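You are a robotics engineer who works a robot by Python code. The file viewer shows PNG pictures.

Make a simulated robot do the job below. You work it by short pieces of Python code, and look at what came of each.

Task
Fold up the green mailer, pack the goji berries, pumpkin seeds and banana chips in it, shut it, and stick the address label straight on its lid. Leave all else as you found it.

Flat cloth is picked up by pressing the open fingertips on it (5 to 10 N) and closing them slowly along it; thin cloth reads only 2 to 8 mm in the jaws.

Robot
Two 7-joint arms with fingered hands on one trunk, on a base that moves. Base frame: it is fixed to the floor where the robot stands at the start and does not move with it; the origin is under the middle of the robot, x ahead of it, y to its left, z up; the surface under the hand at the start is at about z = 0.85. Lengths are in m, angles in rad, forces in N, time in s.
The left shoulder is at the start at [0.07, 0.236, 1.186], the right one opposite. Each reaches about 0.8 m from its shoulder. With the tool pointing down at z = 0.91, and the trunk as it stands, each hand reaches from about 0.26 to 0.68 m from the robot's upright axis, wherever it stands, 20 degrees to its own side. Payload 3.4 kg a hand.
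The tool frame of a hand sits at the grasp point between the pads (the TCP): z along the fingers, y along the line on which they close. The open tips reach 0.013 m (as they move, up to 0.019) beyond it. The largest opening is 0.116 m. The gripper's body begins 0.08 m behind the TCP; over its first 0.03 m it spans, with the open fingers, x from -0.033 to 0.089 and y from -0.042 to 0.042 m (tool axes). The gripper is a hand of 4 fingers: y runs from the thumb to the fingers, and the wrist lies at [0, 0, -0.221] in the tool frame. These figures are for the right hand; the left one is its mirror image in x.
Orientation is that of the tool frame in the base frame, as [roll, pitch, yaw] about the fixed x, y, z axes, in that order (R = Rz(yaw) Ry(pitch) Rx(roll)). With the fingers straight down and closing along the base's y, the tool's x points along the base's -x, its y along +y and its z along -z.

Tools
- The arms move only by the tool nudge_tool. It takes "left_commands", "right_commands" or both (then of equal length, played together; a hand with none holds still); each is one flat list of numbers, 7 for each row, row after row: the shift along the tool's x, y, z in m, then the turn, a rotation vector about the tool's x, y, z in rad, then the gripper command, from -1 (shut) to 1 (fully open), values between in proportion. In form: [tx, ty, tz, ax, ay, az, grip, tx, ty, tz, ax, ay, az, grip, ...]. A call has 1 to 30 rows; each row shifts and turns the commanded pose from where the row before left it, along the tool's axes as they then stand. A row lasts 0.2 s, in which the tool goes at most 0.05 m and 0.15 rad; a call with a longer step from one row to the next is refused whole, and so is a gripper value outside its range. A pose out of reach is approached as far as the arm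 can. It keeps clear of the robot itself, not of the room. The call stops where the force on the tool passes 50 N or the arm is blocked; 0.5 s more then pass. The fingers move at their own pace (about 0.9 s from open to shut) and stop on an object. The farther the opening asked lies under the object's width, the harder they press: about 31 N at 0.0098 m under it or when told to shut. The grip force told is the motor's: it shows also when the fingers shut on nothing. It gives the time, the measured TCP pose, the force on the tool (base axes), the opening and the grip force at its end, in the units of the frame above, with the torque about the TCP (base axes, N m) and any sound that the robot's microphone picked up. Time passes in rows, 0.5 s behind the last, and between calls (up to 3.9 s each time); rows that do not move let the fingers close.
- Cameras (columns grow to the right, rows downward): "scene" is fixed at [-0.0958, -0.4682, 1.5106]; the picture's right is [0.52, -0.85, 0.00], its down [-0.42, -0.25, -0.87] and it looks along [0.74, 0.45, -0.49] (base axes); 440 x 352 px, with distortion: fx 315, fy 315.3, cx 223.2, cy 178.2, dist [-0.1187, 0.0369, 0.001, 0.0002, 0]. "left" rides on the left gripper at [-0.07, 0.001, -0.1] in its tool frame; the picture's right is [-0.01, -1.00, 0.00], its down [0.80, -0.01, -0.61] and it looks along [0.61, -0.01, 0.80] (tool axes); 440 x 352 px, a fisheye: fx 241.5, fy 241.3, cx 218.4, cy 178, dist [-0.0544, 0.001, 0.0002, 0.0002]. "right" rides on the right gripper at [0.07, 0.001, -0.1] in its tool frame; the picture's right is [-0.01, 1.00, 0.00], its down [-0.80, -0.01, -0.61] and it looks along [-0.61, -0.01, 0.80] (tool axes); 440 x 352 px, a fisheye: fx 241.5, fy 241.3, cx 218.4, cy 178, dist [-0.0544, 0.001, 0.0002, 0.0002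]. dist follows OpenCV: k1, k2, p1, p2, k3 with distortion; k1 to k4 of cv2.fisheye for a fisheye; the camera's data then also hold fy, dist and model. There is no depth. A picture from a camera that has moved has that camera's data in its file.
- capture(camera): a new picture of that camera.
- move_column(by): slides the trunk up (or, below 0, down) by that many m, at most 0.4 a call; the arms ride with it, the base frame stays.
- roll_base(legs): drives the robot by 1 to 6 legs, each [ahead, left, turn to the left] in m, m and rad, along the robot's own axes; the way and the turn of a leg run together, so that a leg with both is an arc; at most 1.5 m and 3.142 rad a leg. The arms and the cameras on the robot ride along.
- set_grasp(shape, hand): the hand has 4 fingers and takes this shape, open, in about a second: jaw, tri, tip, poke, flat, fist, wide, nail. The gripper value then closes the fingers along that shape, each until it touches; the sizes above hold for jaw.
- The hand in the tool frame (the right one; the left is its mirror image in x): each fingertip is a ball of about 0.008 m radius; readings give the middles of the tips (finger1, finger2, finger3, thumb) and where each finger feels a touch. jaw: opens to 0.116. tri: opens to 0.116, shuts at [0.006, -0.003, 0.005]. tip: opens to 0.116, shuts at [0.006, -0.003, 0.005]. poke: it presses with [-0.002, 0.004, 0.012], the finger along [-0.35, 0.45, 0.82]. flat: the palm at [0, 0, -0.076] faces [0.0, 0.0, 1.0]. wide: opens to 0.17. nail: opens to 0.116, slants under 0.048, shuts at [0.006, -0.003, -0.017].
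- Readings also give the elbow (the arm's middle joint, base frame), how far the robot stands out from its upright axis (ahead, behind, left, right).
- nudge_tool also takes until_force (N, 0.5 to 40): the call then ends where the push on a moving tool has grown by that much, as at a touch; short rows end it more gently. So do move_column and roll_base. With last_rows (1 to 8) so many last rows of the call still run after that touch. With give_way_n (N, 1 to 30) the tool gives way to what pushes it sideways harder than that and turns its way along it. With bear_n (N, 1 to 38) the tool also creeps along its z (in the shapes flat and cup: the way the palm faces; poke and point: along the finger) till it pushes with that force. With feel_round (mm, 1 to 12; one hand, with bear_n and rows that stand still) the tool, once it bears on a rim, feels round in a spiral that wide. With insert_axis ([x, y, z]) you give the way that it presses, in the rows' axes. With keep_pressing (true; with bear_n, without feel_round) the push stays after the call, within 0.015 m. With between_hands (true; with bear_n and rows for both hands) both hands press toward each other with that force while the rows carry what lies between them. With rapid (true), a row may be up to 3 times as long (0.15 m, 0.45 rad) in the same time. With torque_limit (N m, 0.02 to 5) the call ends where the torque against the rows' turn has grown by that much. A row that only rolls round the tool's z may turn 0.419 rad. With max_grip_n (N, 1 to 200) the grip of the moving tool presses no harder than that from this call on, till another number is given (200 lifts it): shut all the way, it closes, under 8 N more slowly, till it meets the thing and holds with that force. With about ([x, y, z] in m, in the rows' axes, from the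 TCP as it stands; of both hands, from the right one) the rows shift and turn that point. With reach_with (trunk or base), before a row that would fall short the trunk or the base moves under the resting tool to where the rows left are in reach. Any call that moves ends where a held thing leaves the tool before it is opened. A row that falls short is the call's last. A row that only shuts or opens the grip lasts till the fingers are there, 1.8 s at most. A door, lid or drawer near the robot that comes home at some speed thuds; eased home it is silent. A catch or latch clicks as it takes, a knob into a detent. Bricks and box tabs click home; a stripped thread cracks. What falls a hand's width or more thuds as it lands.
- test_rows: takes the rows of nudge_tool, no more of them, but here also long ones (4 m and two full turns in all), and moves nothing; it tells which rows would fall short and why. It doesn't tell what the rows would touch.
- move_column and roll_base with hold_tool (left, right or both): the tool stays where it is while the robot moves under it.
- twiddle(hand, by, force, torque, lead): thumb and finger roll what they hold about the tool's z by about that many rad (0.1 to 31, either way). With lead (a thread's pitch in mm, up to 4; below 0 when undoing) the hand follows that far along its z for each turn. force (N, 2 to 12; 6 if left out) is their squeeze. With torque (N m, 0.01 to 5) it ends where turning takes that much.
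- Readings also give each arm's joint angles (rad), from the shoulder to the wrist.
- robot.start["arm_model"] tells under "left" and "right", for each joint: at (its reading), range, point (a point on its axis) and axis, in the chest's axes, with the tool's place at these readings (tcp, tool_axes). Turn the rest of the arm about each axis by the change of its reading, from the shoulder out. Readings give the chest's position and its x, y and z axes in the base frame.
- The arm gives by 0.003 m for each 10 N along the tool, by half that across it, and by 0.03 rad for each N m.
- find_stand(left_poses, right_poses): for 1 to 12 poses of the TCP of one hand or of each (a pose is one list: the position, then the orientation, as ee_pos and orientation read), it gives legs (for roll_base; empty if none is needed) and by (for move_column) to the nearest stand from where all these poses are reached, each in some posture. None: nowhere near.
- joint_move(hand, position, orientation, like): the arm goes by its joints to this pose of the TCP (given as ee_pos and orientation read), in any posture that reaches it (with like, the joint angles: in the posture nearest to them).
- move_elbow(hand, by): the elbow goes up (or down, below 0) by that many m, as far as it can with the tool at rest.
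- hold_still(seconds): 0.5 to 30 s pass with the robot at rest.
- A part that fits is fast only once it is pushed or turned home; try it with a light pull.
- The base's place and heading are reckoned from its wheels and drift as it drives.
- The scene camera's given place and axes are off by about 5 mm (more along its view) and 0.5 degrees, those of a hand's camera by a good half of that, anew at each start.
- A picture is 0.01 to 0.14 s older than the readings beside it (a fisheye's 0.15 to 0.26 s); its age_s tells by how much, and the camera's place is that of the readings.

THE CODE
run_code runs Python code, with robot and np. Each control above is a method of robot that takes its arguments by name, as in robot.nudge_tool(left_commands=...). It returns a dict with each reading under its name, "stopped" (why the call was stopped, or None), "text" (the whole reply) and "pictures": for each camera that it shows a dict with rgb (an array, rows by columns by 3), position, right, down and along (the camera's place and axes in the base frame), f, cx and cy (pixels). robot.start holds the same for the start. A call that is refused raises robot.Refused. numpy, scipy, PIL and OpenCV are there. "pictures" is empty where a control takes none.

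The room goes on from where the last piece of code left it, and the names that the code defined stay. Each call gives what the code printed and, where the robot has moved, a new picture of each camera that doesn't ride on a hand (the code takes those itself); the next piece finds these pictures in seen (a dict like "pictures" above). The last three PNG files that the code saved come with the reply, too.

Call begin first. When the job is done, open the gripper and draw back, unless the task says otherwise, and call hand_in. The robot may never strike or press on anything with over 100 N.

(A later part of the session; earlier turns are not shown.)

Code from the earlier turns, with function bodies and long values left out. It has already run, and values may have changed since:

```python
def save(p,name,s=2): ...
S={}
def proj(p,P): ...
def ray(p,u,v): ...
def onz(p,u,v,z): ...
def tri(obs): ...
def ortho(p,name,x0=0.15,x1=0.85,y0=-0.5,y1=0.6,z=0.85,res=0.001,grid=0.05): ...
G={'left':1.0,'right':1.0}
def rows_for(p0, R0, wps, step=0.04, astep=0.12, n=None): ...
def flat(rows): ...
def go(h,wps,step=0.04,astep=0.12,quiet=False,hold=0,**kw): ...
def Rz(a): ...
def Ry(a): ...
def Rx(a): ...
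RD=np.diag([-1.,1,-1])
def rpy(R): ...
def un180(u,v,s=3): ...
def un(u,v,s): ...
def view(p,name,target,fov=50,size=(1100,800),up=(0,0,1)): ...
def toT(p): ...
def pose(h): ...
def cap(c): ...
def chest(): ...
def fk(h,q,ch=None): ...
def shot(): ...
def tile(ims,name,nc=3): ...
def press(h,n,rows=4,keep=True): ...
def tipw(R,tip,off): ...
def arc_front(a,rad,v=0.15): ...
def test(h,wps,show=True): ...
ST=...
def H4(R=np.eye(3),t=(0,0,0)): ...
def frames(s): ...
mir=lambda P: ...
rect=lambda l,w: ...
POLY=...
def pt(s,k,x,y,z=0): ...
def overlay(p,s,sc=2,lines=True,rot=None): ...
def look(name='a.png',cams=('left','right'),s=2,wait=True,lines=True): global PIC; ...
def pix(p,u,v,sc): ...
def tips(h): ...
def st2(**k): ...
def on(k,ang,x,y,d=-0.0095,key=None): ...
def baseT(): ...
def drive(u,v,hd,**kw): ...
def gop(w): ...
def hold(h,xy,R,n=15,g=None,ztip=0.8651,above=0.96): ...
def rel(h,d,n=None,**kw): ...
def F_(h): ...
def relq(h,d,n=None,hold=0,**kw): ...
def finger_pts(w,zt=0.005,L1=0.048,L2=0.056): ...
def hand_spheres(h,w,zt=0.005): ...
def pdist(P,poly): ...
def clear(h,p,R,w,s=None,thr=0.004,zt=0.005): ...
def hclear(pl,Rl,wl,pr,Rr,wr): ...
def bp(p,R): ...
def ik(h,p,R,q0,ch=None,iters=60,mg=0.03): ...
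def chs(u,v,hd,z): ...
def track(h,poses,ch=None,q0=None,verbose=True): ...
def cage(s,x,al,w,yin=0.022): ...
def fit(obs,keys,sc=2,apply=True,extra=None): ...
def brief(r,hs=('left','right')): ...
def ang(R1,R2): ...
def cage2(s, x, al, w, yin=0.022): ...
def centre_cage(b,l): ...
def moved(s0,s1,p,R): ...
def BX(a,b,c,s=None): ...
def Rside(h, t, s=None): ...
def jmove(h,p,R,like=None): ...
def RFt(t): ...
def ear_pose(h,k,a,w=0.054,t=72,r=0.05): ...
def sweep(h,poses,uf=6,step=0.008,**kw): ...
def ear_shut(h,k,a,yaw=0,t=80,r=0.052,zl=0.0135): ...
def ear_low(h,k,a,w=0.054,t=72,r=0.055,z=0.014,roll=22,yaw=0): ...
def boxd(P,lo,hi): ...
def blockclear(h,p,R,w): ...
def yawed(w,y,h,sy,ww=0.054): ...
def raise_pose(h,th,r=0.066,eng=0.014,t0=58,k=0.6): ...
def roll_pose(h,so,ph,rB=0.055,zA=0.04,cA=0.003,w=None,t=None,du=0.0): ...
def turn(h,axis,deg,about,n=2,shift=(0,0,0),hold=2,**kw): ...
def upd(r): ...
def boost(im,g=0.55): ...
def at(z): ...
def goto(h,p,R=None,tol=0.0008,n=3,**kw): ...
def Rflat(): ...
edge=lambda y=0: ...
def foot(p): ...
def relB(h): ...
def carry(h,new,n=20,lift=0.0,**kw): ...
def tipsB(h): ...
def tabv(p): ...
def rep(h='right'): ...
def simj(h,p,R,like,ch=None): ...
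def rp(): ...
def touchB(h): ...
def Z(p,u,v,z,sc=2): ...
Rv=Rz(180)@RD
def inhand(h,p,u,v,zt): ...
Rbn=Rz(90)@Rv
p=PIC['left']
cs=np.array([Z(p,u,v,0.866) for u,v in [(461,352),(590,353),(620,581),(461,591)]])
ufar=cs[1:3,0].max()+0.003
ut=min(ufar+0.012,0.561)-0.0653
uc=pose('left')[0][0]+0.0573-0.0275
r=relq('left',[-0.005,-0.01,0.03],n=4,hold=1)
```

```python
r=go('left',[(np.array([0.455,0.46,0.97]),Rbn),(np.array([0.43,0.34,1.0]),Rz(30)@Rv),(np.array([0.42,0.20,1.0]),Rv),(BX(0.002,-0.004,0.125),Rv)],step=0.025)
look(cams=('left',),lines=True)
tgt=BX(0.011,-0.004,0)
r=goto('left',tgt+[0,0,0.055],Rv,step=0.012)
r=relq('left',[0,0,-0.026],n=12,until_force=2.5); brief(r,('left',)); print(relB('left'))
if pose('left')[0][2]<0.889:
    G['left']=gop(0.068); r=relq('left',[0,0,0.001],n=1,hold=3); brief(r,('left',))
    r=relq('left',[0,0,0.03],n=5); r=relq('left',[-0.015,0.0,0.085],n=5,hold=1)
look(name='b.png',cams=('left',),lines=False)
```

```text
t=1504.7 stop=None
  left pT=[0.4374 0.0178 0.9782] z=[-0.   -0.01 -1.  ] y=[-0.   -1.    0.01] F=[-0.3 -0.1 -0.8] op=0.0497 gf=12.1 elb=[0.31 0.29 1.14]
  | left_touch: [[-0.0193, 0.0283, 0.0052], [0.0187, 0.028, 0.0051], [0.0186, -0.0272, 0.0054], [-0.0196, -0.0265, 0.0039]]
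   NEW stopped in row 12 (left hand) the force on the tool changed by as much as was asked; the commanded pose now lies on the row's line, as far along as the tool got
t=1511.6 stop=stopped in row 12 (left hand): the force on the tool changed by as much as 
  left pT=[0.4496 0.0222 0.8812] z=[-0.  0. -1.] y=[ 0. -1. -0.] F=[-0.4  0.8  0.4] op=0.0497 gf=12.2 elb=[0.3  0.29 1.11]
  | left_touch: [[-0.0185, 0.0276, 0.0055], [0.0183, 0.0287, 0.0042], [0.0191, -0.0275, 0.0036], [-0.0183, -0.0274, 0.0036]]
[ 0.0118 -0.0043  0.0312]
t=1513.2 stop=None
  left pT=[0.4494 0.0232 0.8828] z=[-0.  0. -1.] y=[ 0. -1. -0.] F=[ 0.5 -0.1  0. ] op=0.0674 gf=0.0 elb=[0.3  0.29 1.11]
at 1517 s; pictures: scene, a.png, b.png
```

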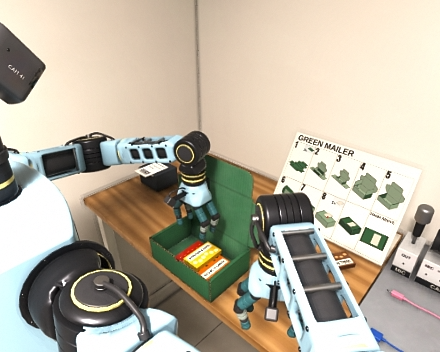

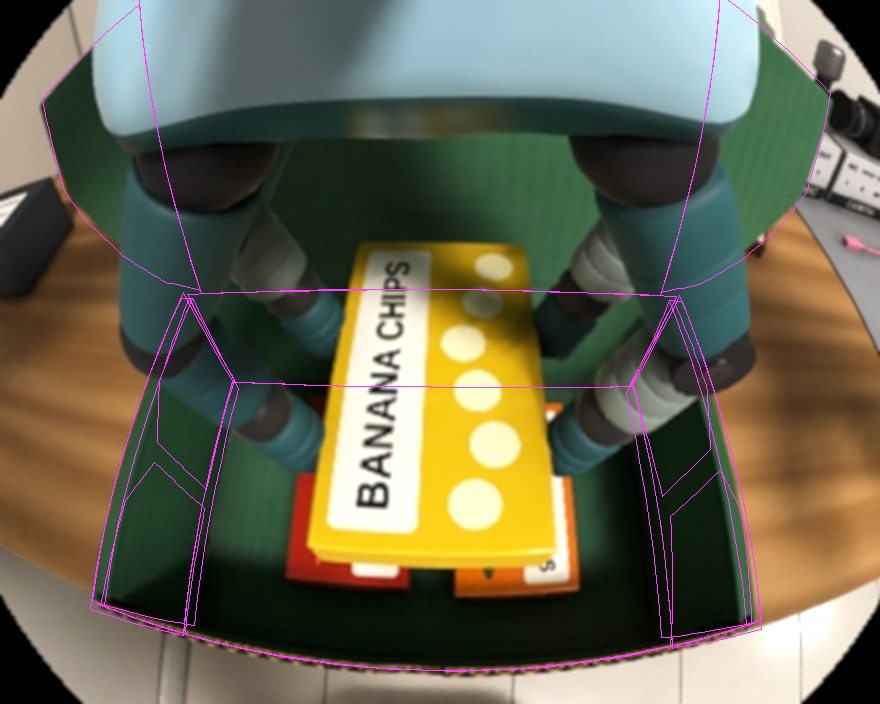

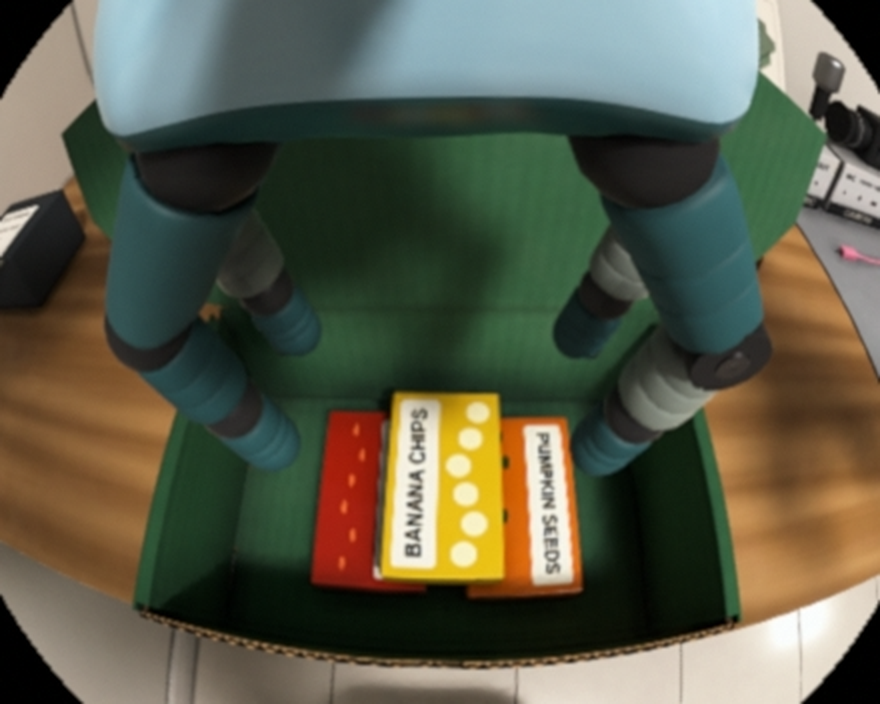

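```python
for k in ('L','T','dL','dR'): print(k,np.round(POLY[k],4).tolist())
r=go('left',[(np.array([0.38,0.16,1.03]),Rv),(np.array([0.34,0.27,1.05]),Rz(-25)@Ry(-25)@Rv,1)],step=0.03,quiet=True)
r=go('right',(np.array([0.32,-0.25,1.06]),Rz(30)@Ry(-25)@RD,1),step=0.03,quiet=True)
drive(0.04,0.01,0)
look(cams=('left','right','scene'),lines=True)
```

```text
L [[0.0, -0.109], [0.15, -0.109], [0.15, 0.109], [0.0, 0.109]]
T [[0.0, -0.105], [0.055, -0.105], [0.066, -0.1], [0.071, -0.089], [0.071, 0.089], [0.066, 0.1], [0.055, 0.105], [0.0, 0.105]]
dL [[0.0, -0.002], [0.02, -0.008], [0.04, -0.024], [0.058, -0.047], [0.068, -0.066], [0.068, -0.119], [0.0, -0.143]]
dR [[0.0, 0.002], [0.02, 0.008], [0.04, 0.024], [0.058, 0.047], [0.068, 0.066], [0.068, 0.119], [0.0, 0.143]]
t=1523.6 stop=None
  left pT=[0.4032 0.258  1.0478] z=[ 0.31 -0.12 -0.94] y=[-0.33 -0.94  0.01] F=[-1.7 -0.1  0.1] op=0.1154 gf=0.0 elb=[0.14 0.52 1.22]
  right pT=[ 0.3687 -0.2664  1.0466] z=[ 0.16  0.1  -0.98] y=[-0.5   0.87  0.  ] F=[ 0.3 -0.5  0.3] op=0.1159 gf=0.1 elb=[ 0.12 -0.5   1.23]
(np.float64(0.041710670129423665), np.float64(0.008661408508689785), np.float64(0.13977364079195986)) [0.418, 0.263, 0.573, 0.577]
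at 1524 s; pictures: scene, a.png, b.png, c.png
```

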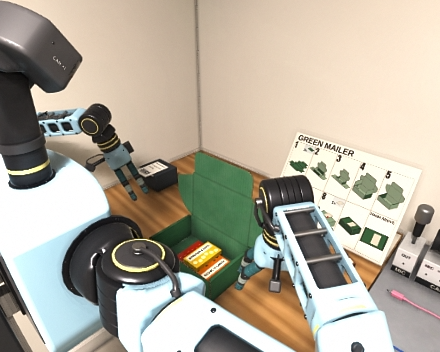

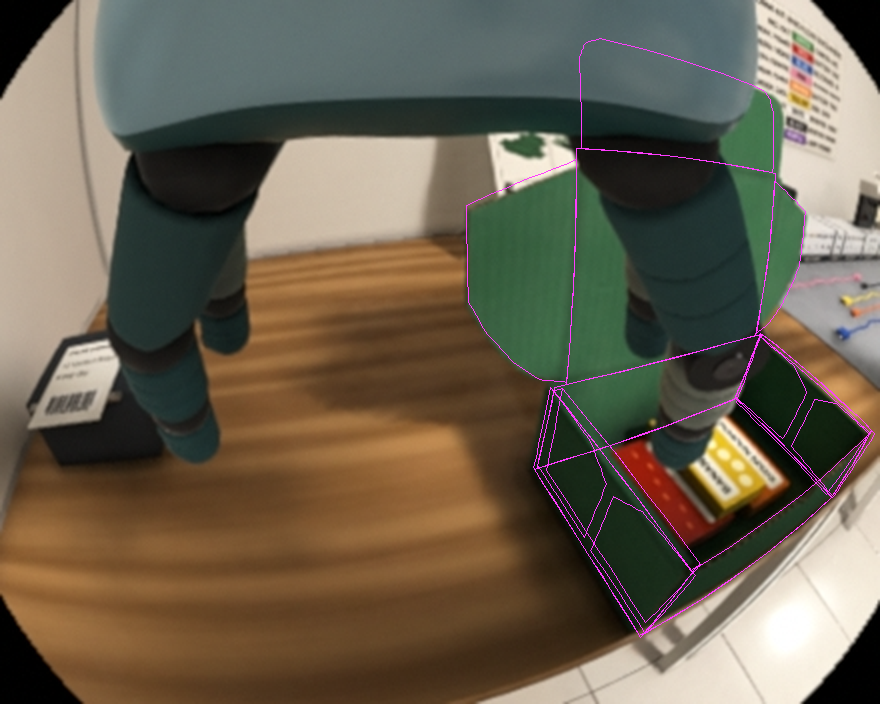

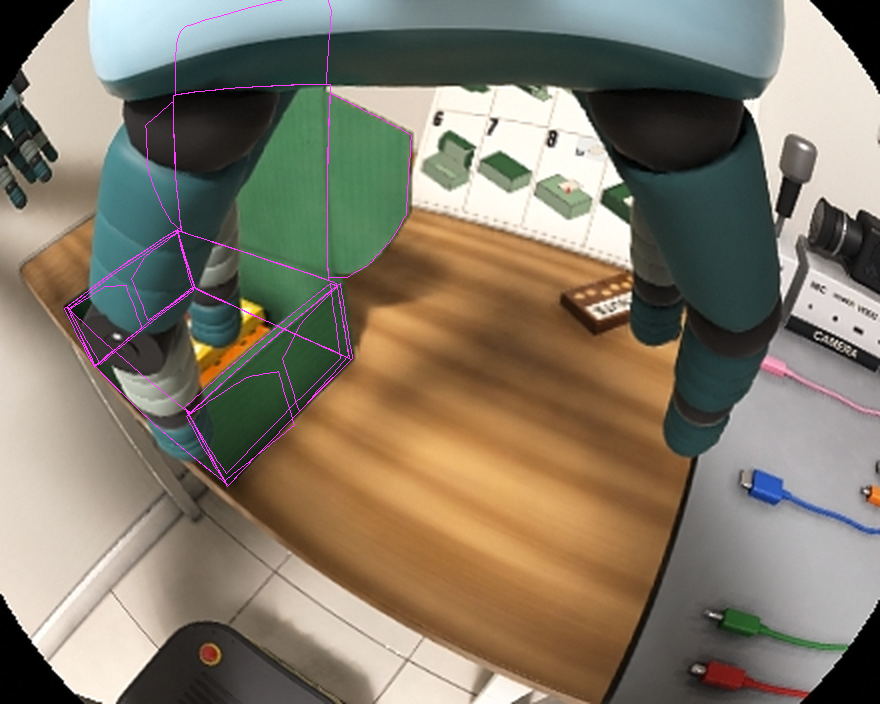

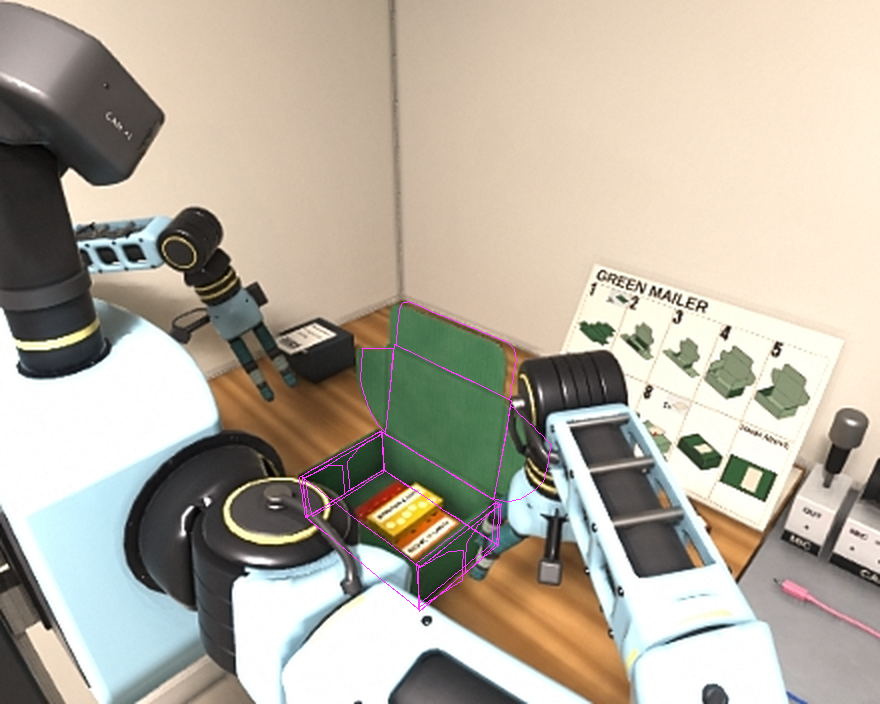

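```python
ST.update(T=6)
def FR(k,s=None): M=frames(s or ST)[k]; return M[:3,:3],M[:3,3]
# left holds lid across flat left dust flap
Rl_,Ol=FR('L')
def lidR(): return Rz(ST['yaw'])@Ry(-ST['L'])
RA=lidR()@Rx(-85)@Rz(90)@Rv
print(RA.round(2), Rl_.round(2))
tipA=pt(ST,'L',0.068,0.100,0); pA_=tipA-RA@np.array([0,0,0.005])
WA=[(np.array([0.46,0.29,1.04]),Rx(-35)@Rz(45)@Rv),(pA_+[0,0.10,0.01],RA),(pA_,RA)]
track('left',WA); print(clear('left',pA_,RA,0.03),clear('left',pA_,RA,0.003,st2(T=135)))
def tuck_pose(th,r=0.054,yv=-0.02,side=20):
    s=st2(T=th); ph=th+s['L']; t=max(0,ph-68)
    R=Rz(s['yaw'])@Ry(-t)@Rx(side)@RD
    tip=pt(s,'T',r,yv,-0.0095); return tip-R@np.array([0.019,0,0.005]),R,s
TH=(-12,10,30,50,70,90,110,125,135)
WT=[tuck_pose(th) for th in TH]
preT=[(np.array([0.50,-0.16,1.20]),Rx(20)@RD),(WT[0][0]+[0,0,0.05],WT[0][1])]
track('right',preT+[w[:2] for w in WT])
for th,w in zip(TH,WT): print(th,w[0].round(3),clear('right',w[0],w[1],0,w[2]),hclear(pA_,RA,0.003,w[0],w[1],0))
```

```text
[[-0.17  0.98 -0.02]
 [ 0.09 -0.   -1.  ]
 [-0.98 -0.17 -0.09]] [[ 0.17  0.   -0.98]
 [ 0.    1.    0.  ]
 [ 0.98  0.    0.17]]
   left 0 [ 1.17  1.43 -1.13  1.85  2.1  -1.39 -0.41] elb [0.17 0.51 1.2 ] wr [0.46 0.42 1.22]
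   left 0 [ 0.87  1.02 -1.14  1.2   2.83 -1.43 -0.11] elb [0.24 0.46 1.12] wr [0.53 0.45 1.03]
   left 0 [ 0.86  0.92 -1.17  1.39  2.79 -1.15 -0.07] elb [0.25 0.45 1.1 ] wr [0.53 0.35 1.02]
{'palm:dL': 4} {'tipc+:L': 0, 'tipc-:L': 0, 'tipo+:L': 0, 'tipo+:dL': 3, 'tipo-:L': 0, 'tipo-:dL': 3, 'palm:dL': 4}
   right 0 [ 1.67  0.84 -1.1   1.64 -1.22  1.83  2.52] elb [ 0.31 -0.41  1.25] wr [ 0.5  -0.24  1.41]
   right 0 [ 1.73  0.21 -1.24  1.02 -1.39  1.7   2.46] elb [ 0.38 -0.26  1.27] wr [ 0.59 -0.07  1.39]
   right 0 [ 1.64  0.27 -1.27  1.13 -1.42  1.62  2.48] elb [ 0.38 -0.27  1.24] wr [ 0.59 -0.07  1.34]
   right 0 [ 1.64  0.31 -1.26  1.25 -1.41  1.62  2.55] elb [ 0.38 -0.29  1.24] wr [ 0.57 -0.07  1.34]
   right 0 [ 1.63  0.36 -1.25  1.36 -1.4   1.61  2.62] elb [ 0.37 -0.3   1.24] wr [ 0.55 -0.07  1.34]
   right 0 [ 1.61  0.4  -1.25  1.47 -1.4   1.6   2.68] elb [ 0.37 -0.31  1.24] wr [ 0.53 -0.07  1.34]
   right 0 [ 1.59  0.44 -1.26  1.56 -1.41  1.57  2.72] elb [ 0.37 -0.32  1.23] wr [ 0.52 -0.07  1.32]
   right 0 [ 1.58  0.54 -1.3   1.83 -1.59  1.44  2.83] elb [ 0.36 -0.35  1.23] wr [ 0.46 -0.07  1.31]
   right 0 [ 1.44  0.62 -1.27  2.15 -2.05  1.41  2.97] elb [ 0.35 -0.36  1.19] wr [ 0.39 -0.07  1.27]
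   right 0 [ 1.2   0.62 -1.23  2.32 -2.51  1.47  2.97] elb [ 0.33 -0.36  1.14] wr [ 0.35 -0.07  1.22]
   right 0 [ 1.08  0.64 -1.29  2.39 -2.82  1.45  2.97] elb [ 0.32 -0.37  1.11] wr [ 0.32 -0.07  1.19]
-12 [0.589 0.005 1.128] {'tipc+:T': -1, 'finc+:T': -8, 'tipc-:T': 1, 'finc-:T': -8} 0.145
10 [0.569 0.005 1.135] {'tipc+:T': 0, 'finc+:T': -1, 'tipc-:T': 0, 'finc-:T': -1} 0.148
30 [0.55  0.005 1.135] {'tipc+:T': 1, 'tipc-:T': -1, 'finc-:T': 1} 0.146
50 [0.532 0.005 1.129] {'tipc+:T': 2, 'tipc-:T': -2, 'finc-:T': 3} 0.141
70 [0.518 0.005 1.117] {'tipc+:T': 2, 'tipc-:T': -2} 0.133
90 [0.507 0.005 1.104] {'tipc+:T': 3, 'tipc-:T': -3} 0.125
110 [0.5   0.005 1.091] {'tipc+:T': 3, 'tipc-:T': -3} 0.116
125 [0.497 0.005 1.08 ] {'tipc+:T': 3, 'tipc-:T': -3} 0.11
135 [0.497 0.005 1.072] {'tipc+:T': 3, 'tipc-:T': -3} 0.106
at 1524 s; pictures: none, as the robot has not moved
```

```python
RA=lidR()@Rx(85)@Rz(-90)@RD; print(RA.round(2))
tipA=pt(ST,'L',0.068,-0.100,0); pA_=tipA-RA@np.array([0,0,0.005])
WA=[(np.array([0.46,-0.26,1.04]),Rx(35)@Rz(-45)@RD),(pA_+[0,-0.10,0.01],RA),(pA_,RA)]
RA2=lidR()@Rx(85)@Rz(90)@RD; WA2=[(np.array([0.46,-0.26,1.04]),Rx(35)@Rz(60)@RD),(pA_+[0,-0.10,0.01],RA2),(pA_,RA2)]
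ch=chs(0.02,0.01,0,1.218)
track('right',WA,ch); track('right',WA2,ch); print(clear('right',pA_,RA2,0.03,thr=0.02))
def tuck_pose(th,r=0.054,yv=0.02,side=20):
    s=st2(T=th); ph=th+s['L']; t=max(0,ph-74)
    R=Rz(s['yaw'])@Ry(-t)@Rx(-side)@Rz(180)@RD
    tip=pt(s,'T',r,yv,-0.0115); return tip-R@np.array([-0.019,0,0.005]),R,s
WT=[tuck_pose(th) for th in TH]
preT=[(np.array([0.50,0.20,1.20]),Rx(-20)@Rv),(WT[0][0]+[0,0,0.05],WT[0][1])]
track('left',preT+[w[:2] for w in WT],ch)
```

```text
[[ 0.17  0.98 -0.02]
 [ 0.09  0.    1.  ]
 [ 0.98 -0.17 -0.09]]
   right 0 [ 1.31  1.35 -1.27  1.79 -1.06  1.38  2.75] elb [ 0.17 -0.49  1.2 ] wr [ 0.46 -0.39  1.22]
   right 0 [ 1.07  0.96 -1.43  1.18 -0.17  1.34  2.97] elb [ 0.25 -0.43  1.14] wr [ 0.53 -0.4   1.03]
   right 0 [ 1.08  0.84 -1.48  1.32 -0.17  1.08  2.97] elb [ 0.27 -0.41  1.12] wr [ 0.53 -0.3   1.02]
   right 0 [ 1.33  1.35 -1.29  1.79 -1.05  1.38  0.92] elb [ 0.17 -0.49  1.2 ] wr [ 0.46 -0.39  1.22]
   right 0 [ 0.95  0.94 -1.23  1.18 -0.29  1.36 -0.1 ] elb [ 0.24 -0.43  1.12] wr [ 0.53 -0.4   1.03]
   right 0 [ 0.94  0.82 -1.26  1.32 -0.33  1.1  -0.07] elb [ 0.26 -0.41  1.1 ] wr [ 0.53 -0.3   1.02]
{'tipc+:L': 14, 'tipc+:dR': 15, 'tipc-:L': 13, 'tipc-:dR': 15, 'tipo+:L': 14, 'tipo+:dR': 16, 'tipo-:L': 13, 'tipo-:dR': 16, 'palm:dR': 4}
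   left 0 [ 1.59  0.8  -1.    1.54  1.84 -1.91 -0.71] elb [0.29 0.42 1.24] wr [0.5  0.28 1.41]
   left 0 [ 1.69  0.21 -1.14  0.91  1.66 -1.77 -0.8 ] elb [0.36 0.28 1.26] wr [0.59 0.12 1.39]
   left 0 [ 1.59  0.27 -1.17  1.03  1.63 -1.69 -0.78] elb [0.36 0.29 1.24] wr [0.59 0.12 1.34]
   left 0 [ 1.58  0.33 -1.15  1.16  1.65 -1.7  -0.71] elb [0.35 0.31 1.23] wr [0.57 0.12 1.34]
   left 0 [ 1.56  0.38 -1.14  1.29  1.66 -1.7  -0.63] elb [0.35 0.32 1.23] wr [0.55 0.12 1.34]
   left 0 [ 1.53  0.43 -1.14  1.4   1.67 -1.69 -0.57] elb [0.35 0.33 1.22] wr [0.53 0.12 1.34]
   left 0 [ 1.5   0.47 -1.14  1.5   1.66 -1.66 -0.52] elb [0.34 0.35 1.21] wr [0.52 0.12 1.33]
   left 0 [ 1.46  0.55 -1.15  1.69  1.58 -1.58 -0.47] elb [0.33 0.37 1.2 ] wr [0.49 0.12 1.31]
   left 0 [ 1.41  0.7  -1.21  2.05  1.25 -1.39 -0.34] elb [0.31 0.4  1.19] wr [0.41 0.12 1.28]
   left 0 [ 1.36  0.78 -1.3   2.26  0.9  -1.3  -0.22] elb [0.3  0.42 1.18] wr [0.36 0.12 1.24]
   left 0 [ 1.3   0.81 -1.37  2.35  0.6  -1.26 -0.14] elb [0.29 0.42 1.17] wr [0.34 0.12 1.2 ]
at 1524 s; pictures: none, as the robot has not moved
```

```python
drive(0.015,0.01,0)
RA=RA2
r=go('right',[(np.array([0.46,-0.27,1.04]),Rx(35)@Rz(60)@RD,gop(0.045)),(pA_+[0,-0.11,0.01],RA)],step=0.025)
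look(cams=('right','scene'),lines=True)
```

```text
t=1525.7 stop=None
  left pT=[0.38   0.2606 1.0468] z=[ 0.3  -0.12 -0.95] y=[-0.33 -0.94  0.02] F=[-0.1  0.9  0.3] op=0.1154 gf=0.1 elb=[0.12 0.52 1.22]
  right pT=[ 0.3444 -0.264   1.0462] z=[ 0.16  0.1  -0.98] y=[-0.5   0.87  0.  ] F=[ 0.8 -0.7 -0.3] op=0.1159 gf=0.0 elb=[ 0.09 -0.5   1.23]
(np.float64(0.011962258291150376), np.float64(0.011539253726987896), np.float64(0.02518208176579506)) [0.421, 0.263, 0.573, 0.577]
t=1529.2 stop=None
  right pT=[ 0.5271 -0.1894  1.0039] z=[-0.02  1.   -0.08] y=[-0.99 -0.    0.17] F=[ 0.  -0.1  0.6] op=0.0437 gf=0.1 elb=[ 0.24 -0.43  1.12]
at 1530 s; pictures: scene, a.png, b.png
```

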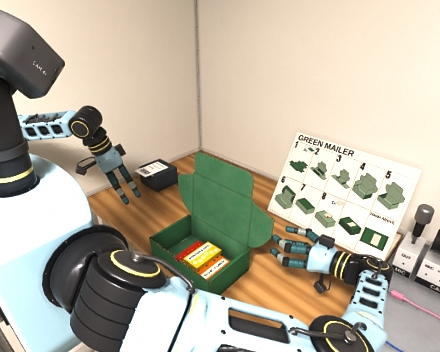

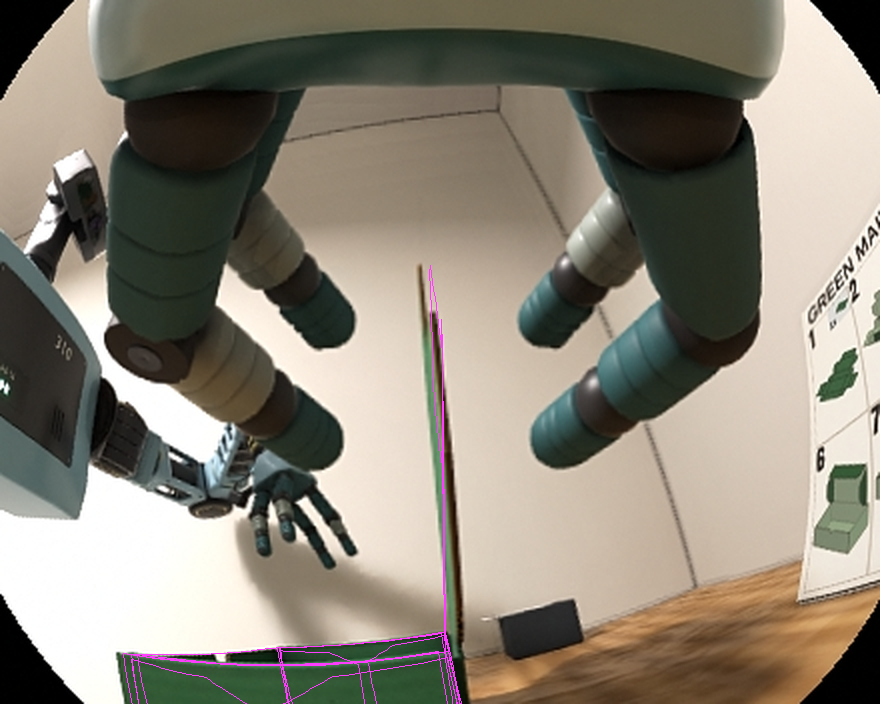

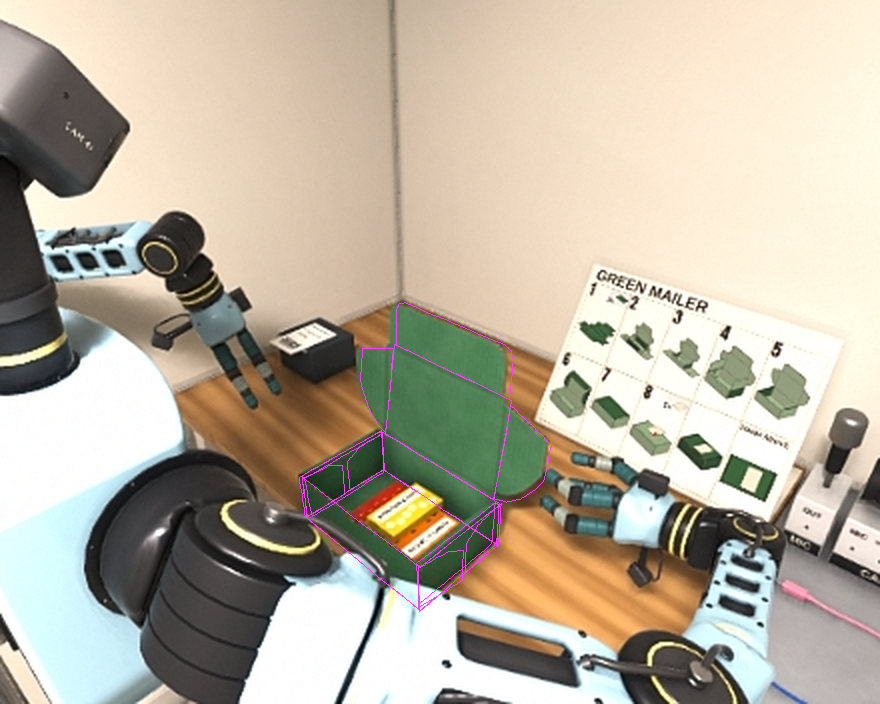

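```python
tipA=pt(ST,'L',0.108,-0.106,0); pA_=tipA-RA@np.array([0,0,0.005])
r=go('right',[(pA_+[0,-0.085,0.006],RA,gop(0.035))],step=0.015,quiet=True); r=goto('right',pA_,RA,step=0.012)
r=upd(robot.nudge_tool(right_commands=[0,0,0,0,0,0,-1]*5,max_grip_n=200)); G['right']=-1; brief(r,('right',)); print(touchB('right'))
tb=np.array(touchB('right')); 
if len(tb)==4:
    m=tb.mean(0); ST['L']=-float(np.degrees(np.arctan2(m[0]-0.0768,m[2]-0.079))); print('L',ST['L'])
TH=(-12,10,30,50,70,90,110,125,135)
WT=[tuck_pose(th,r=0.058,yv=-0.07) for th in TH]
preT=[(np.array([0.44,0.22,1.13]),Rx(-20)@Rv,-1),(np.array([0.47,0.12,1.20]),Rx(-20)@Rv),(WT[0][0]+[0,0,0.06],WT[0][1])]
track('left',[w[:2] for w in preT+WT]); print([hclear(w[0],w[1],0,*pose('right'),0.003) for w in WT])
```

```text
t=1536.8 stop=None
  right pT=[ 0.5322 -0.0837  1.0351] z=[-0.01  1.   -0.09] y=[-0.99  0.    0.17] F=[-0.1  0.5 -0.4] op=0.0004 gf=30.3 elb=[ 0.25 -0.42  1.11]
  | right_touch: [[0.0179, 0.0007, 0.0034], [-0.0191, 0.0033, 0.0038], [-0.0191, -0.0002, 0.0029], [0.019, -0.0013, 0.0046]]
[array([ 0.0906, -0.1084,  0.1673]), array([ 0.0943, -0.1047,  0.2041]), array([ 0.0977, -0.1056,  0.2036]), array([ 0.0924, -0.1073,  0.1658])]
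L -9.068181810822868
   left 0 [ 1.42  1.08 -0.99  1.91  1.89 -1.75 -0.68] elb [0.23 0.48 1.21] wr [0.44 0.3  1.34]
   left 0 [ 1.63  0.66 -1.03  1.64  1.86 -1.83 -0.48] elb [0.31 0.4  1.24] wr [0.47 0.2  1.41]
   left 0 [ 1.87 -0.25 -1.2   0.27  1.66 -1.74 -0.96] elb [0.33 0.16 1.3 ] wr [0.59 0.03 1.4 ]
   left 0 [ 1.69 -0.06 -1.22  0.68  1.64 -1.63 -0.8 ] elb [0.35 0.2  1.26] wr [0.59 0.03 1.34]
   left 0 [ 1.67  0.03 -1.21  0.88  1.65 -1.64 -0.68] elb [0.35 0.23 1.25] wr [0.57 0.03 1.35]
   left 0 [ 1.65  0.1  -1.21  1.05  1.65 -1.64 -0.59] elb [0.36 0.25 1.25] wr [0.55 0.03 1.35]
   left 0 [ 1.62  0.15 -1.21  1.19  1.65 -1.63 -0.51] elb [0.36 0.26 1.24] wr [0.53 0.03 1.34]
   left 0 [ 1.58  0.2  -1.22  1.31  1.65 -1.6  -0.45] elb [0.36 0.28 1.23] wr [0.51 0.03 1.33]
   left 0 [ 1.55  0.28 -1.25  1.52  1.55 -1.52 -0.36] elb [0.35 0.3  1.22] wr [0.48 0.03 1.31]
   left 0 [ 1.55  0.4  -1.36  1.88  1.2  -1.36 -0.17] elb [0.34 0.33 1.22] wr [0.4  0.03 1.28]
   left 0 [ 1.54  0.44 -1.48  2.07  0.85 -1.32 -0.01] elb [0.34 0.34 1.21] wr [0.35 0.03 1.23]
   left 0 [ 1.52  0.44 -1.58  2.15  0.58 -1.33  0.09] elb [0.34 0.34 1.2 ] wr [0.33 0.03 1.2 ]
[0.07, 0.074, 0.071, 0.066, 0.053, 0.041, 0.035, 0.031, 0.028]
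at 1537 s; pictures: scene
```

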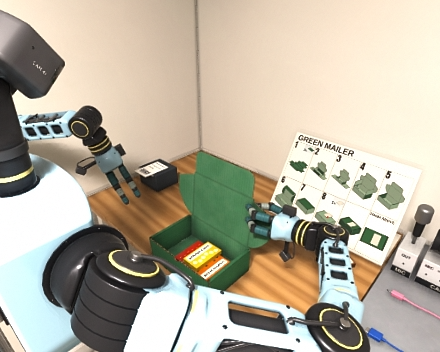

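```python
preT[2]=(WT[0][0]+[-0.008,0.02,0.05],WT[0][1])
r=go('left',preT,step=0.03,max_grip_n=200)
r=go('left',[WT[0][:2]],step=0.01,until_force=None) if False else go('left',[WT[0][:2]],step=0.01)
for th,w in list(zip(TH,WT))[1:6]:
    r=go('left',[w[:2]],step=0.008,astep=0.06,quiet=True); print(th,relB('left'),F_('left').round(1),F_('right').round(1),r['stopped'])
    if np.linalg.norm(F_('left'))>14 or r['stopped']: break
ST.update(T=th)
look(cams=('right','scene','left'),lines=True)
```

```text
t=1541.8 stop=None
  left pT=[ 0.5811 -0.0244  1.1787] z=[ 0.   -0.34 -0.94] y=[-0.   -0.94  0.34] F=[ 0.4 -0.   0.4] op=0.0000 gf=30.9 elb=[0.35 0.22 1.27]
t=1543.6 stop=None
  left pT=[ 0.5871 -0.0386  1.1344] z=[ 0.   -0.34 -0.94] y=[ 0.   -0.94  0.34] F=[0. 0. 0.] op=0.0000 gf=31.3 elb=[0.35 0.22 1.25]
10 [ 0.1299 -0.0701  0.2895] [ 2.6  1.5 -0.2] [-2.2  0.1 -0.6] None
30 [ 0.1093 -0.0679  0.2892] [ 4.8 -0.8  0.1] [-5.4 -0.   1. ] None
50 [ 0.089  -0.0683  0.2834] [5.7 1.  1.2] [-6.5  1.3  2. ] None
70 [ 0.0766 -0.068   0.2714] [ 3.3 -0.7  2.4] [-4.2  1.1  1.6] None
90 [ 0.062  -0.0684  0.2565] [1.9 0.3 4. ] [-2.6  2.1  1.5] None
at 1550 s; pictures: scene, a.png, b.png, c.png
```

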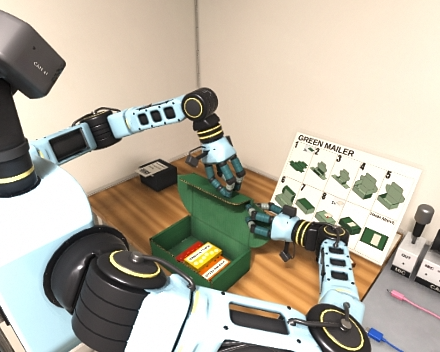

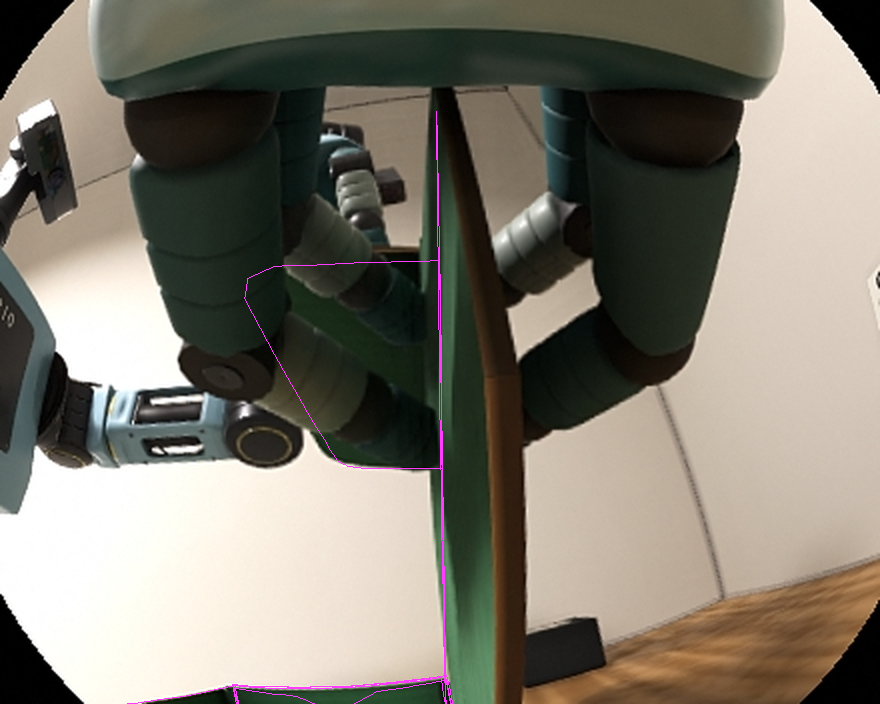

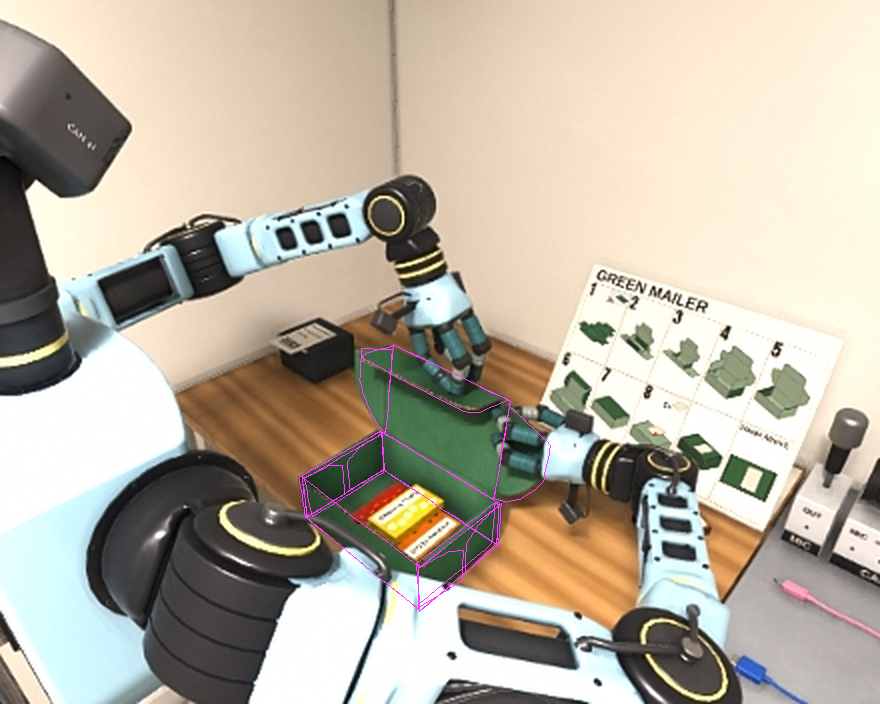

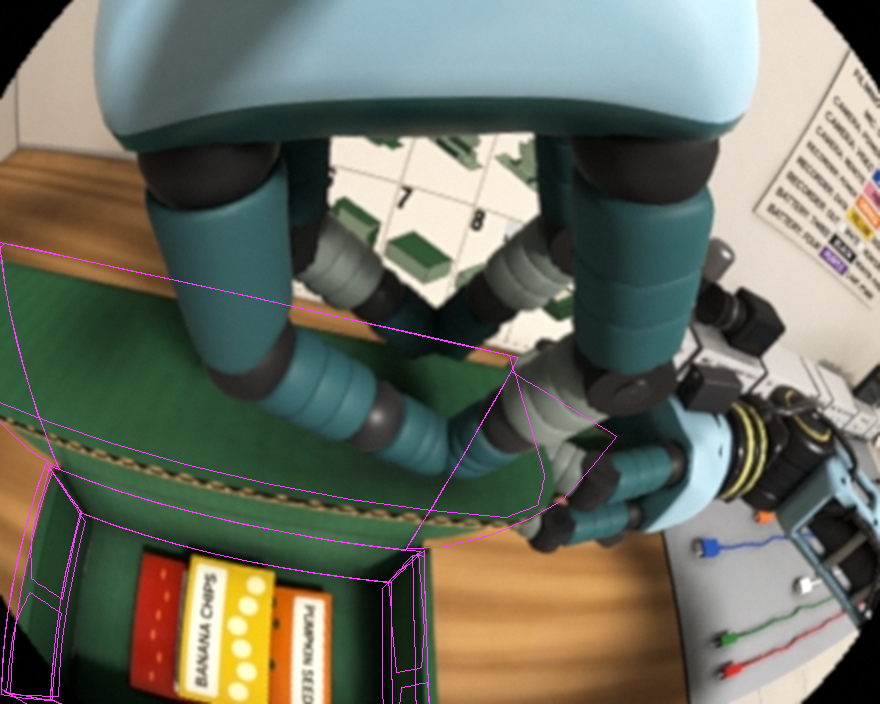

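```python
for th,w in list(zip(TH,WT))[6:]:
    r=go('left',[w[:2]],step=0.008,astep=0.06,quiet=True); print(th,relB('left'),F_('left').round(1),F_('right').round(1),r['stopped'])
    if np.linalg.norm(F_('left'))>12 or r['stopped']: break
ST.update(T=th); pa_=cap('scene'); overlay(pa_,ST,2,True).save('c.png')
upd(robot.hold_still(seconds=3))
r=go('left',[WT[7][:2],WT[6][:2],WT[5][:2],(WT[5][0]+[-0.03,0.02,0.04],WT[5][1])],step=0.012,astep=0.1,quiet=True)
ST.update(T=100)
look(cams=('right','scene'),lines=True)
```

```text
110 [ 0.0549 -0.0661  0.2396] [0.9 0.9 3.1] [-1.1  1.3  2.4] None
125 [ 0.0547 -0.0681  0.2279] [-2.   1.5  4.7] [2.  0.7 2.2] None
135 [ 0.0544 -0.0701  0.2213] [-0.8  1.   4.6] [2.8 0.3 0.9] None
at 1562 s; pictures: scene, c.png, a.png, b.png
```

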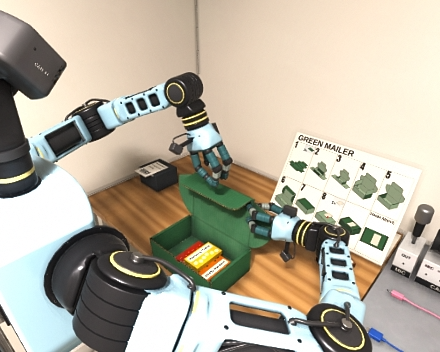

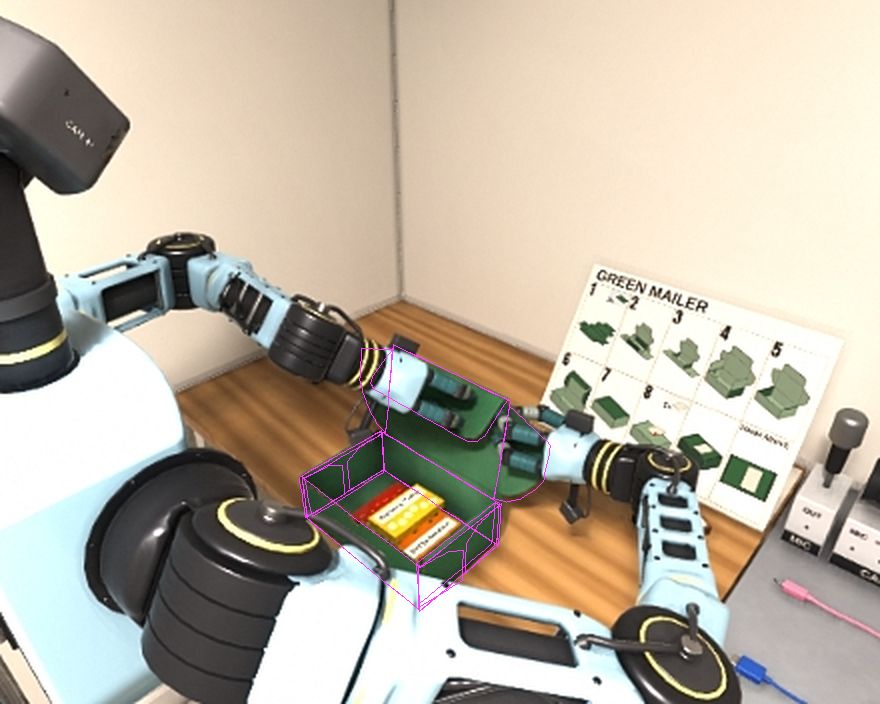

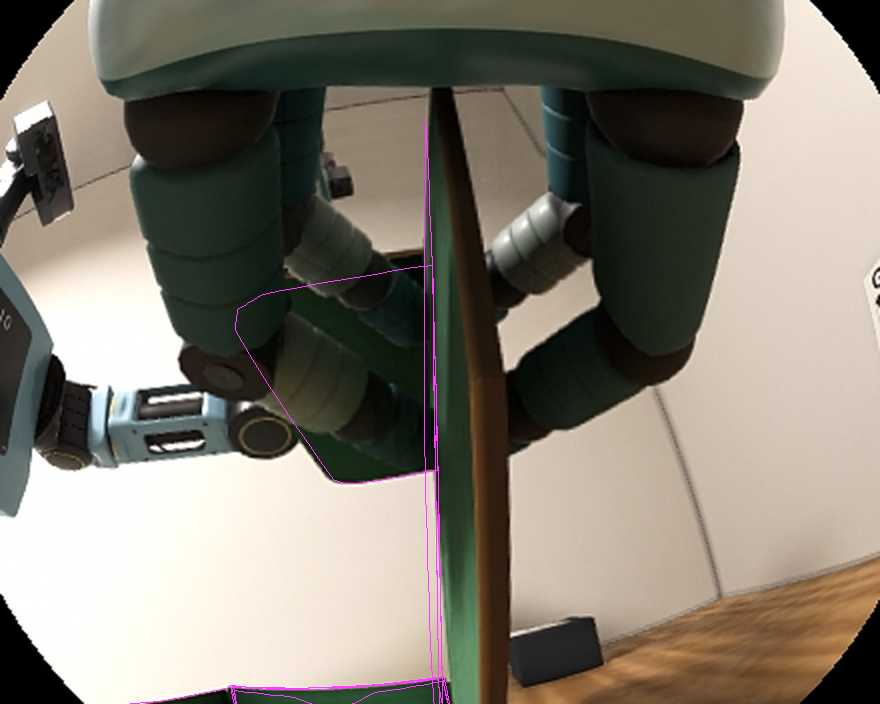

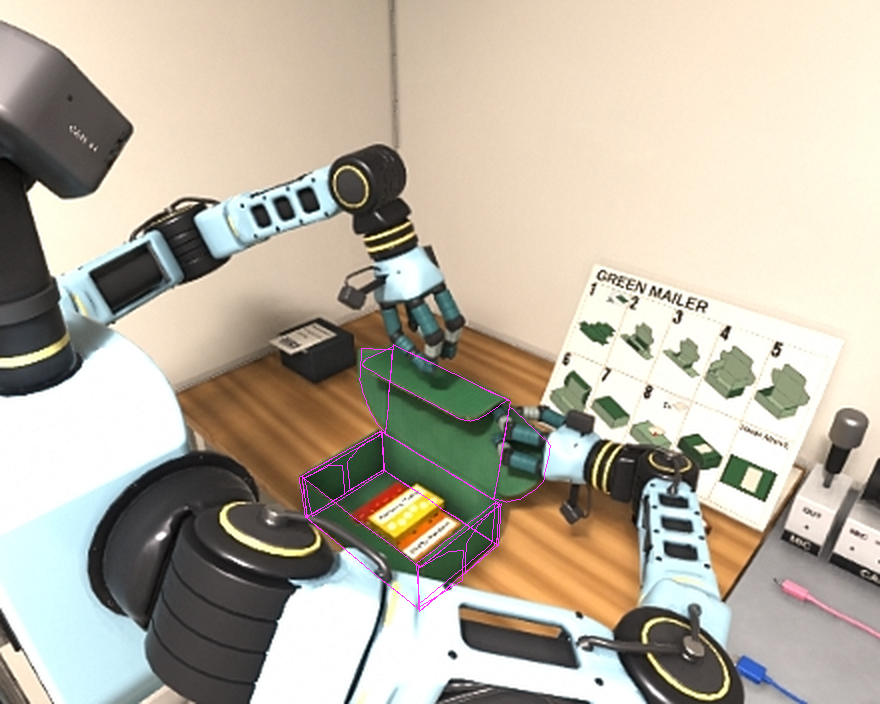

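```python
def tuck_hold(h,vrel,yaw,d=0.034):
    sg=1 if h=='left' else -1
    R0=Ry(-90)@Rz(90)@Rz(180)@RD if h=='left' else Ry(-90)@Rz(-90)@RD
    R=Rz(ST['yaw'])@Ry(90-(ST['T']+ST['L']))@Rz(-sg*yaw)@R0
    return pt(ST,'T',d,vrel,0)-R@np.array([0,0,0.005]),R
def flap_pose(h,th,R,r=0.052):
    K='dR' if h=='right' else 'dL'; s=st2(**{K:th})
    tip=pt(s,K,r,0.093 if h=='right' else -0.093,-0.0095)
    yb=0.066*np.sign(R[0,1])
    return tip-R@np.array([0,yb,0.005]),s
pH,RH=tuck_hold('left',-0.035,50); print(pH,RH.round(2))
WH=[(np.array([0.43,0.07,1.16]),Rz(-25)@Ry(-45)@Rz(45)@Rv,gop(0.05)),(pH-RH[:,2]*0.085,RH),(pH,RH)]
track('left',[w[:2] for w in WH]); print(clear('left',pH,RH,0.04),clear('left',pH,RH,0.003,st2(dR=130)))
FH=(-8,10,30,50,70,90,105,118,128)
WF=[flap_pose('right',th,RA) for th in FH]
track('right',[(w[0],RA) for w in WF])
for th,w in zip(FH,WF): print(th,w[0].round(3),clear('right',w[0],RA,0.116,w[1]),hclear(pH,RH,0.003,w[0],RA,0.116))
print(hclear(pH,RH,0.05,*pose('right'),0.003))
```

```text
[ 0.5011 -0.0047  1.0765] [[ 0.77 -0.02  0.64]
 [ 0.64 -0.   -0.77]
 [ 0.01  1.    0.01]]
   left 0 [ 1.66  0.84 -1.22  2.44  1.21 -1.48  0.37] elb [0.28 0.43 1.24] wr [0.29 0.14 1.32]
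   left 0 [ 0.13  1.07 -0.66  2.41 -0.31 -0.15  1.17] elb [0.12 0.48 1.07] wr [0.3  0.23 1.07]
   left 0 [ 0.57  0.82 -1.01  2.18 -0.19 -0.28  1.08] elb [0.21 0.43 1.05] wr [0.36 0.16 1.07]
{'palm:T': -1} {'tipc+:T': 0, 'tipc-:T': 0, 'tipo+:T': 0, 'tipo-:T': 0, 'palm:T': -1}
   right 0 [ 0.9   1.1  -1.2   1.56 -0.28  1.13 -0.05] elb [ 0.21 -0.46  1.13] wr [ 0.48 -0.36  1.05]
   right 0 [ 0.87  1.16 -1.19  1.64 -0.26  1.11 -0.06] elb [ 0.19 -0.47  1.13] wr [ 0.47 -0.36  1.05]
   right 0 [ 0.84  1.22 -1.19  1.73 -0.24  1.07 -0.08] elb [ 0.18 -0.48  1.14] wr [ 0.45 -0.36  1.05]
   right 0 [ 0.82  1.26 -1.19  1.81 -0.24  1.02 -0.09] elb [ 0.17 -0.48  1.15] wr [ 0.43 -0.35  1.06]
   right 0 [ 0.81  1.27 -1.19  1.88 -0.24  0.97 -0.09] elb [ 0.17 -0.48  1.15] wr [ 0.42 -0.33  1.06]
   right 0 [ 0.81  1.26 -1.2   1.93 -0.25  0.91 -0.08] elb [ 0.17 -0.48  1.15] wr [ 0.42 -0.32  1.06]
   right 0 [ 0.82  1.23 -1.21  1.95 -0.27  0.87 -0.06] elb [ 0.18 -0.48  1.14] wr [ 0.42 -0.3   1.06]
   right 0 [ 0.83  1.2  -1.22  1.95 -0.29  0.84 -0.04] elb [ 0.18 -0.47  1.14] wr [ 0.42 -0.29  1.06]
   right 0 [ 0.84  1.17 -1.22  1.94 -0.3   0.82 -0.03] elb [ 0.19 -0.47  1.13] wr [ 0.42 -0.28  1.06]
-8 [ 0.481 -0.138  1.03 ] {'tipc-:dR': -1, 'finc-:dR': -5, 'tipo-:dR': 1, 'fino-:dR': -4} 0.113
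10 [ 0.465 -0.14   1.033] {'tipc-:dR': 0, 'finc-:dR': 1, 'tipo-:dR': 0, 'fino-:dR': 1} 0.108
30 [ 0.447 -0.137  1.036] {'tipc-:dR': 1, 'tipo-:dR': -1} 0.099
50 [ 0.431 -0.128  1.038] {'tipc-:dR': 1, 'tipo-:dR': -1} 0.088
70 [ 0.419 -0.114  1.04 ] {'tipc-:dR': 1, 'tipo-:dR': -1} 0.073
90 [ 0.413 -0.097  1.041] {'tipc-:dR': 2, 'tipo-:dR': -2} 0.057
105 [ 0.412 -0.083  1.041] {'tipc-:dR': 2, 'tipo-:dR': -2} 0.044
118 [ 0.415 -0.071  1.041] {'tipc-:dR': 2, 'tipo-:dR': -2} 0.033
128 [ 0.418 -0.063  1.04 ] {'tipc-:dR': 1, 'tipo-:dR': -1} 0.025
0.054
at 1562 s; pictures: none, as the robot has not moved
```

```python
G['right']=gop(0.05); r=relq('right',[0,0,0],n=1,hold=2)
r=go('right',(pose('right')[0]+[-0.005,-0.115,0.0],RA),step=0.02,quiet=True)
r=go('left',(np.array([0.47,0.08,1.17]),Rz(-25)@Ry(-40)@Rz(40)@Rv,gop(0.05)),step=0.03,quiet=True)
drive(-0.03,0.01,0)
pH,RH=tuck_hold('left',-0.035,45,d=0.041)
WH=[(np.array([0.42,0.08,1.12]),Rz(-35)@Ry(-65)@Rz(70)@Rv),(pH-RH[:,2]*0.08,RH)]
track('left',WH+[(pH,RH)]); test('left',WH+[(pH,RH)])
r=go('left',WH,step=0.025); print(S['left_joint angles'])
look(cams=('left','right'),lines=True)
```

```text
t=1568.9 stop=None
  left pT=[0.4259 0.0796 1.1699] z=[ 0.58 -0.27 -0.77] y=[ 0.12 -0.9   0.41] F=[ 0.  -0.2  0.1] op=0.0494 gf=0.0 elb=[0.25 0.42 1.24]
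  right pT=[ 0.486  -0.2053  1.0394] z=[-0.02  1.   -0.09] y=[-0.99 -0.    0.17] F=[-0.6  0.3  0.5] op=0.0501 gf=0.0 elb=[ 0.19 -0.44  1.13]
(np.float64(-0.030097125886512928), np.float64(0.00740425643609089), np.float64(-0.08940947726036974)) [0.583, 0.263, 0.483, 0.522]
   left 19 [ 1.03  1.09 -0.98  2.48  0.77 -0.96  0.47] elb [0.17 0.47 1.15] wr [0.28 0.2  1.22]
   left 0 [ 0.25  0.95 -0.73  2.34 -0.22 -0.26  1.05] elb [0.1  0.45 1.05] wr [0.28 0.21 1.07]
   left 0 [ 0.56  0.71 -0.95  2.09 -0.13 -0.33  0.97] elb [0.17 0.4  1.03] wr [0.34 0.15 1.07]
left hand would fall short: row 1, 2 (row 1: joint 4 at its end (1 is at the shoulder); short by 0.012 m and 0.14 rad; another posture of the arm reaches the last pose; with reach_with the robot looks for a place from which the rows are in reach)
t=1571.4 stop=None
  left pT=[0.4222 0.0795 1.1325] z=[ 0.7  -0.48 -0.52] y=[ 0.14 -0.63  0.77] F=[-0.7  0.1 -1.5] op=0.0498 gf=0.0 elb=[0.19 0.47 1.19]
  | left hand out of reach, approached as far as the arm can: row 5 (row 5: joint 4 at its end (1 is at the shoulder); short by 0.005 m and 0.052 rad)
[1.325, 1.084, -1.173, 2.515, 0.869, -1.077, 0.483]
at 1572 s; pictures: scene, a.png, b.png
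```

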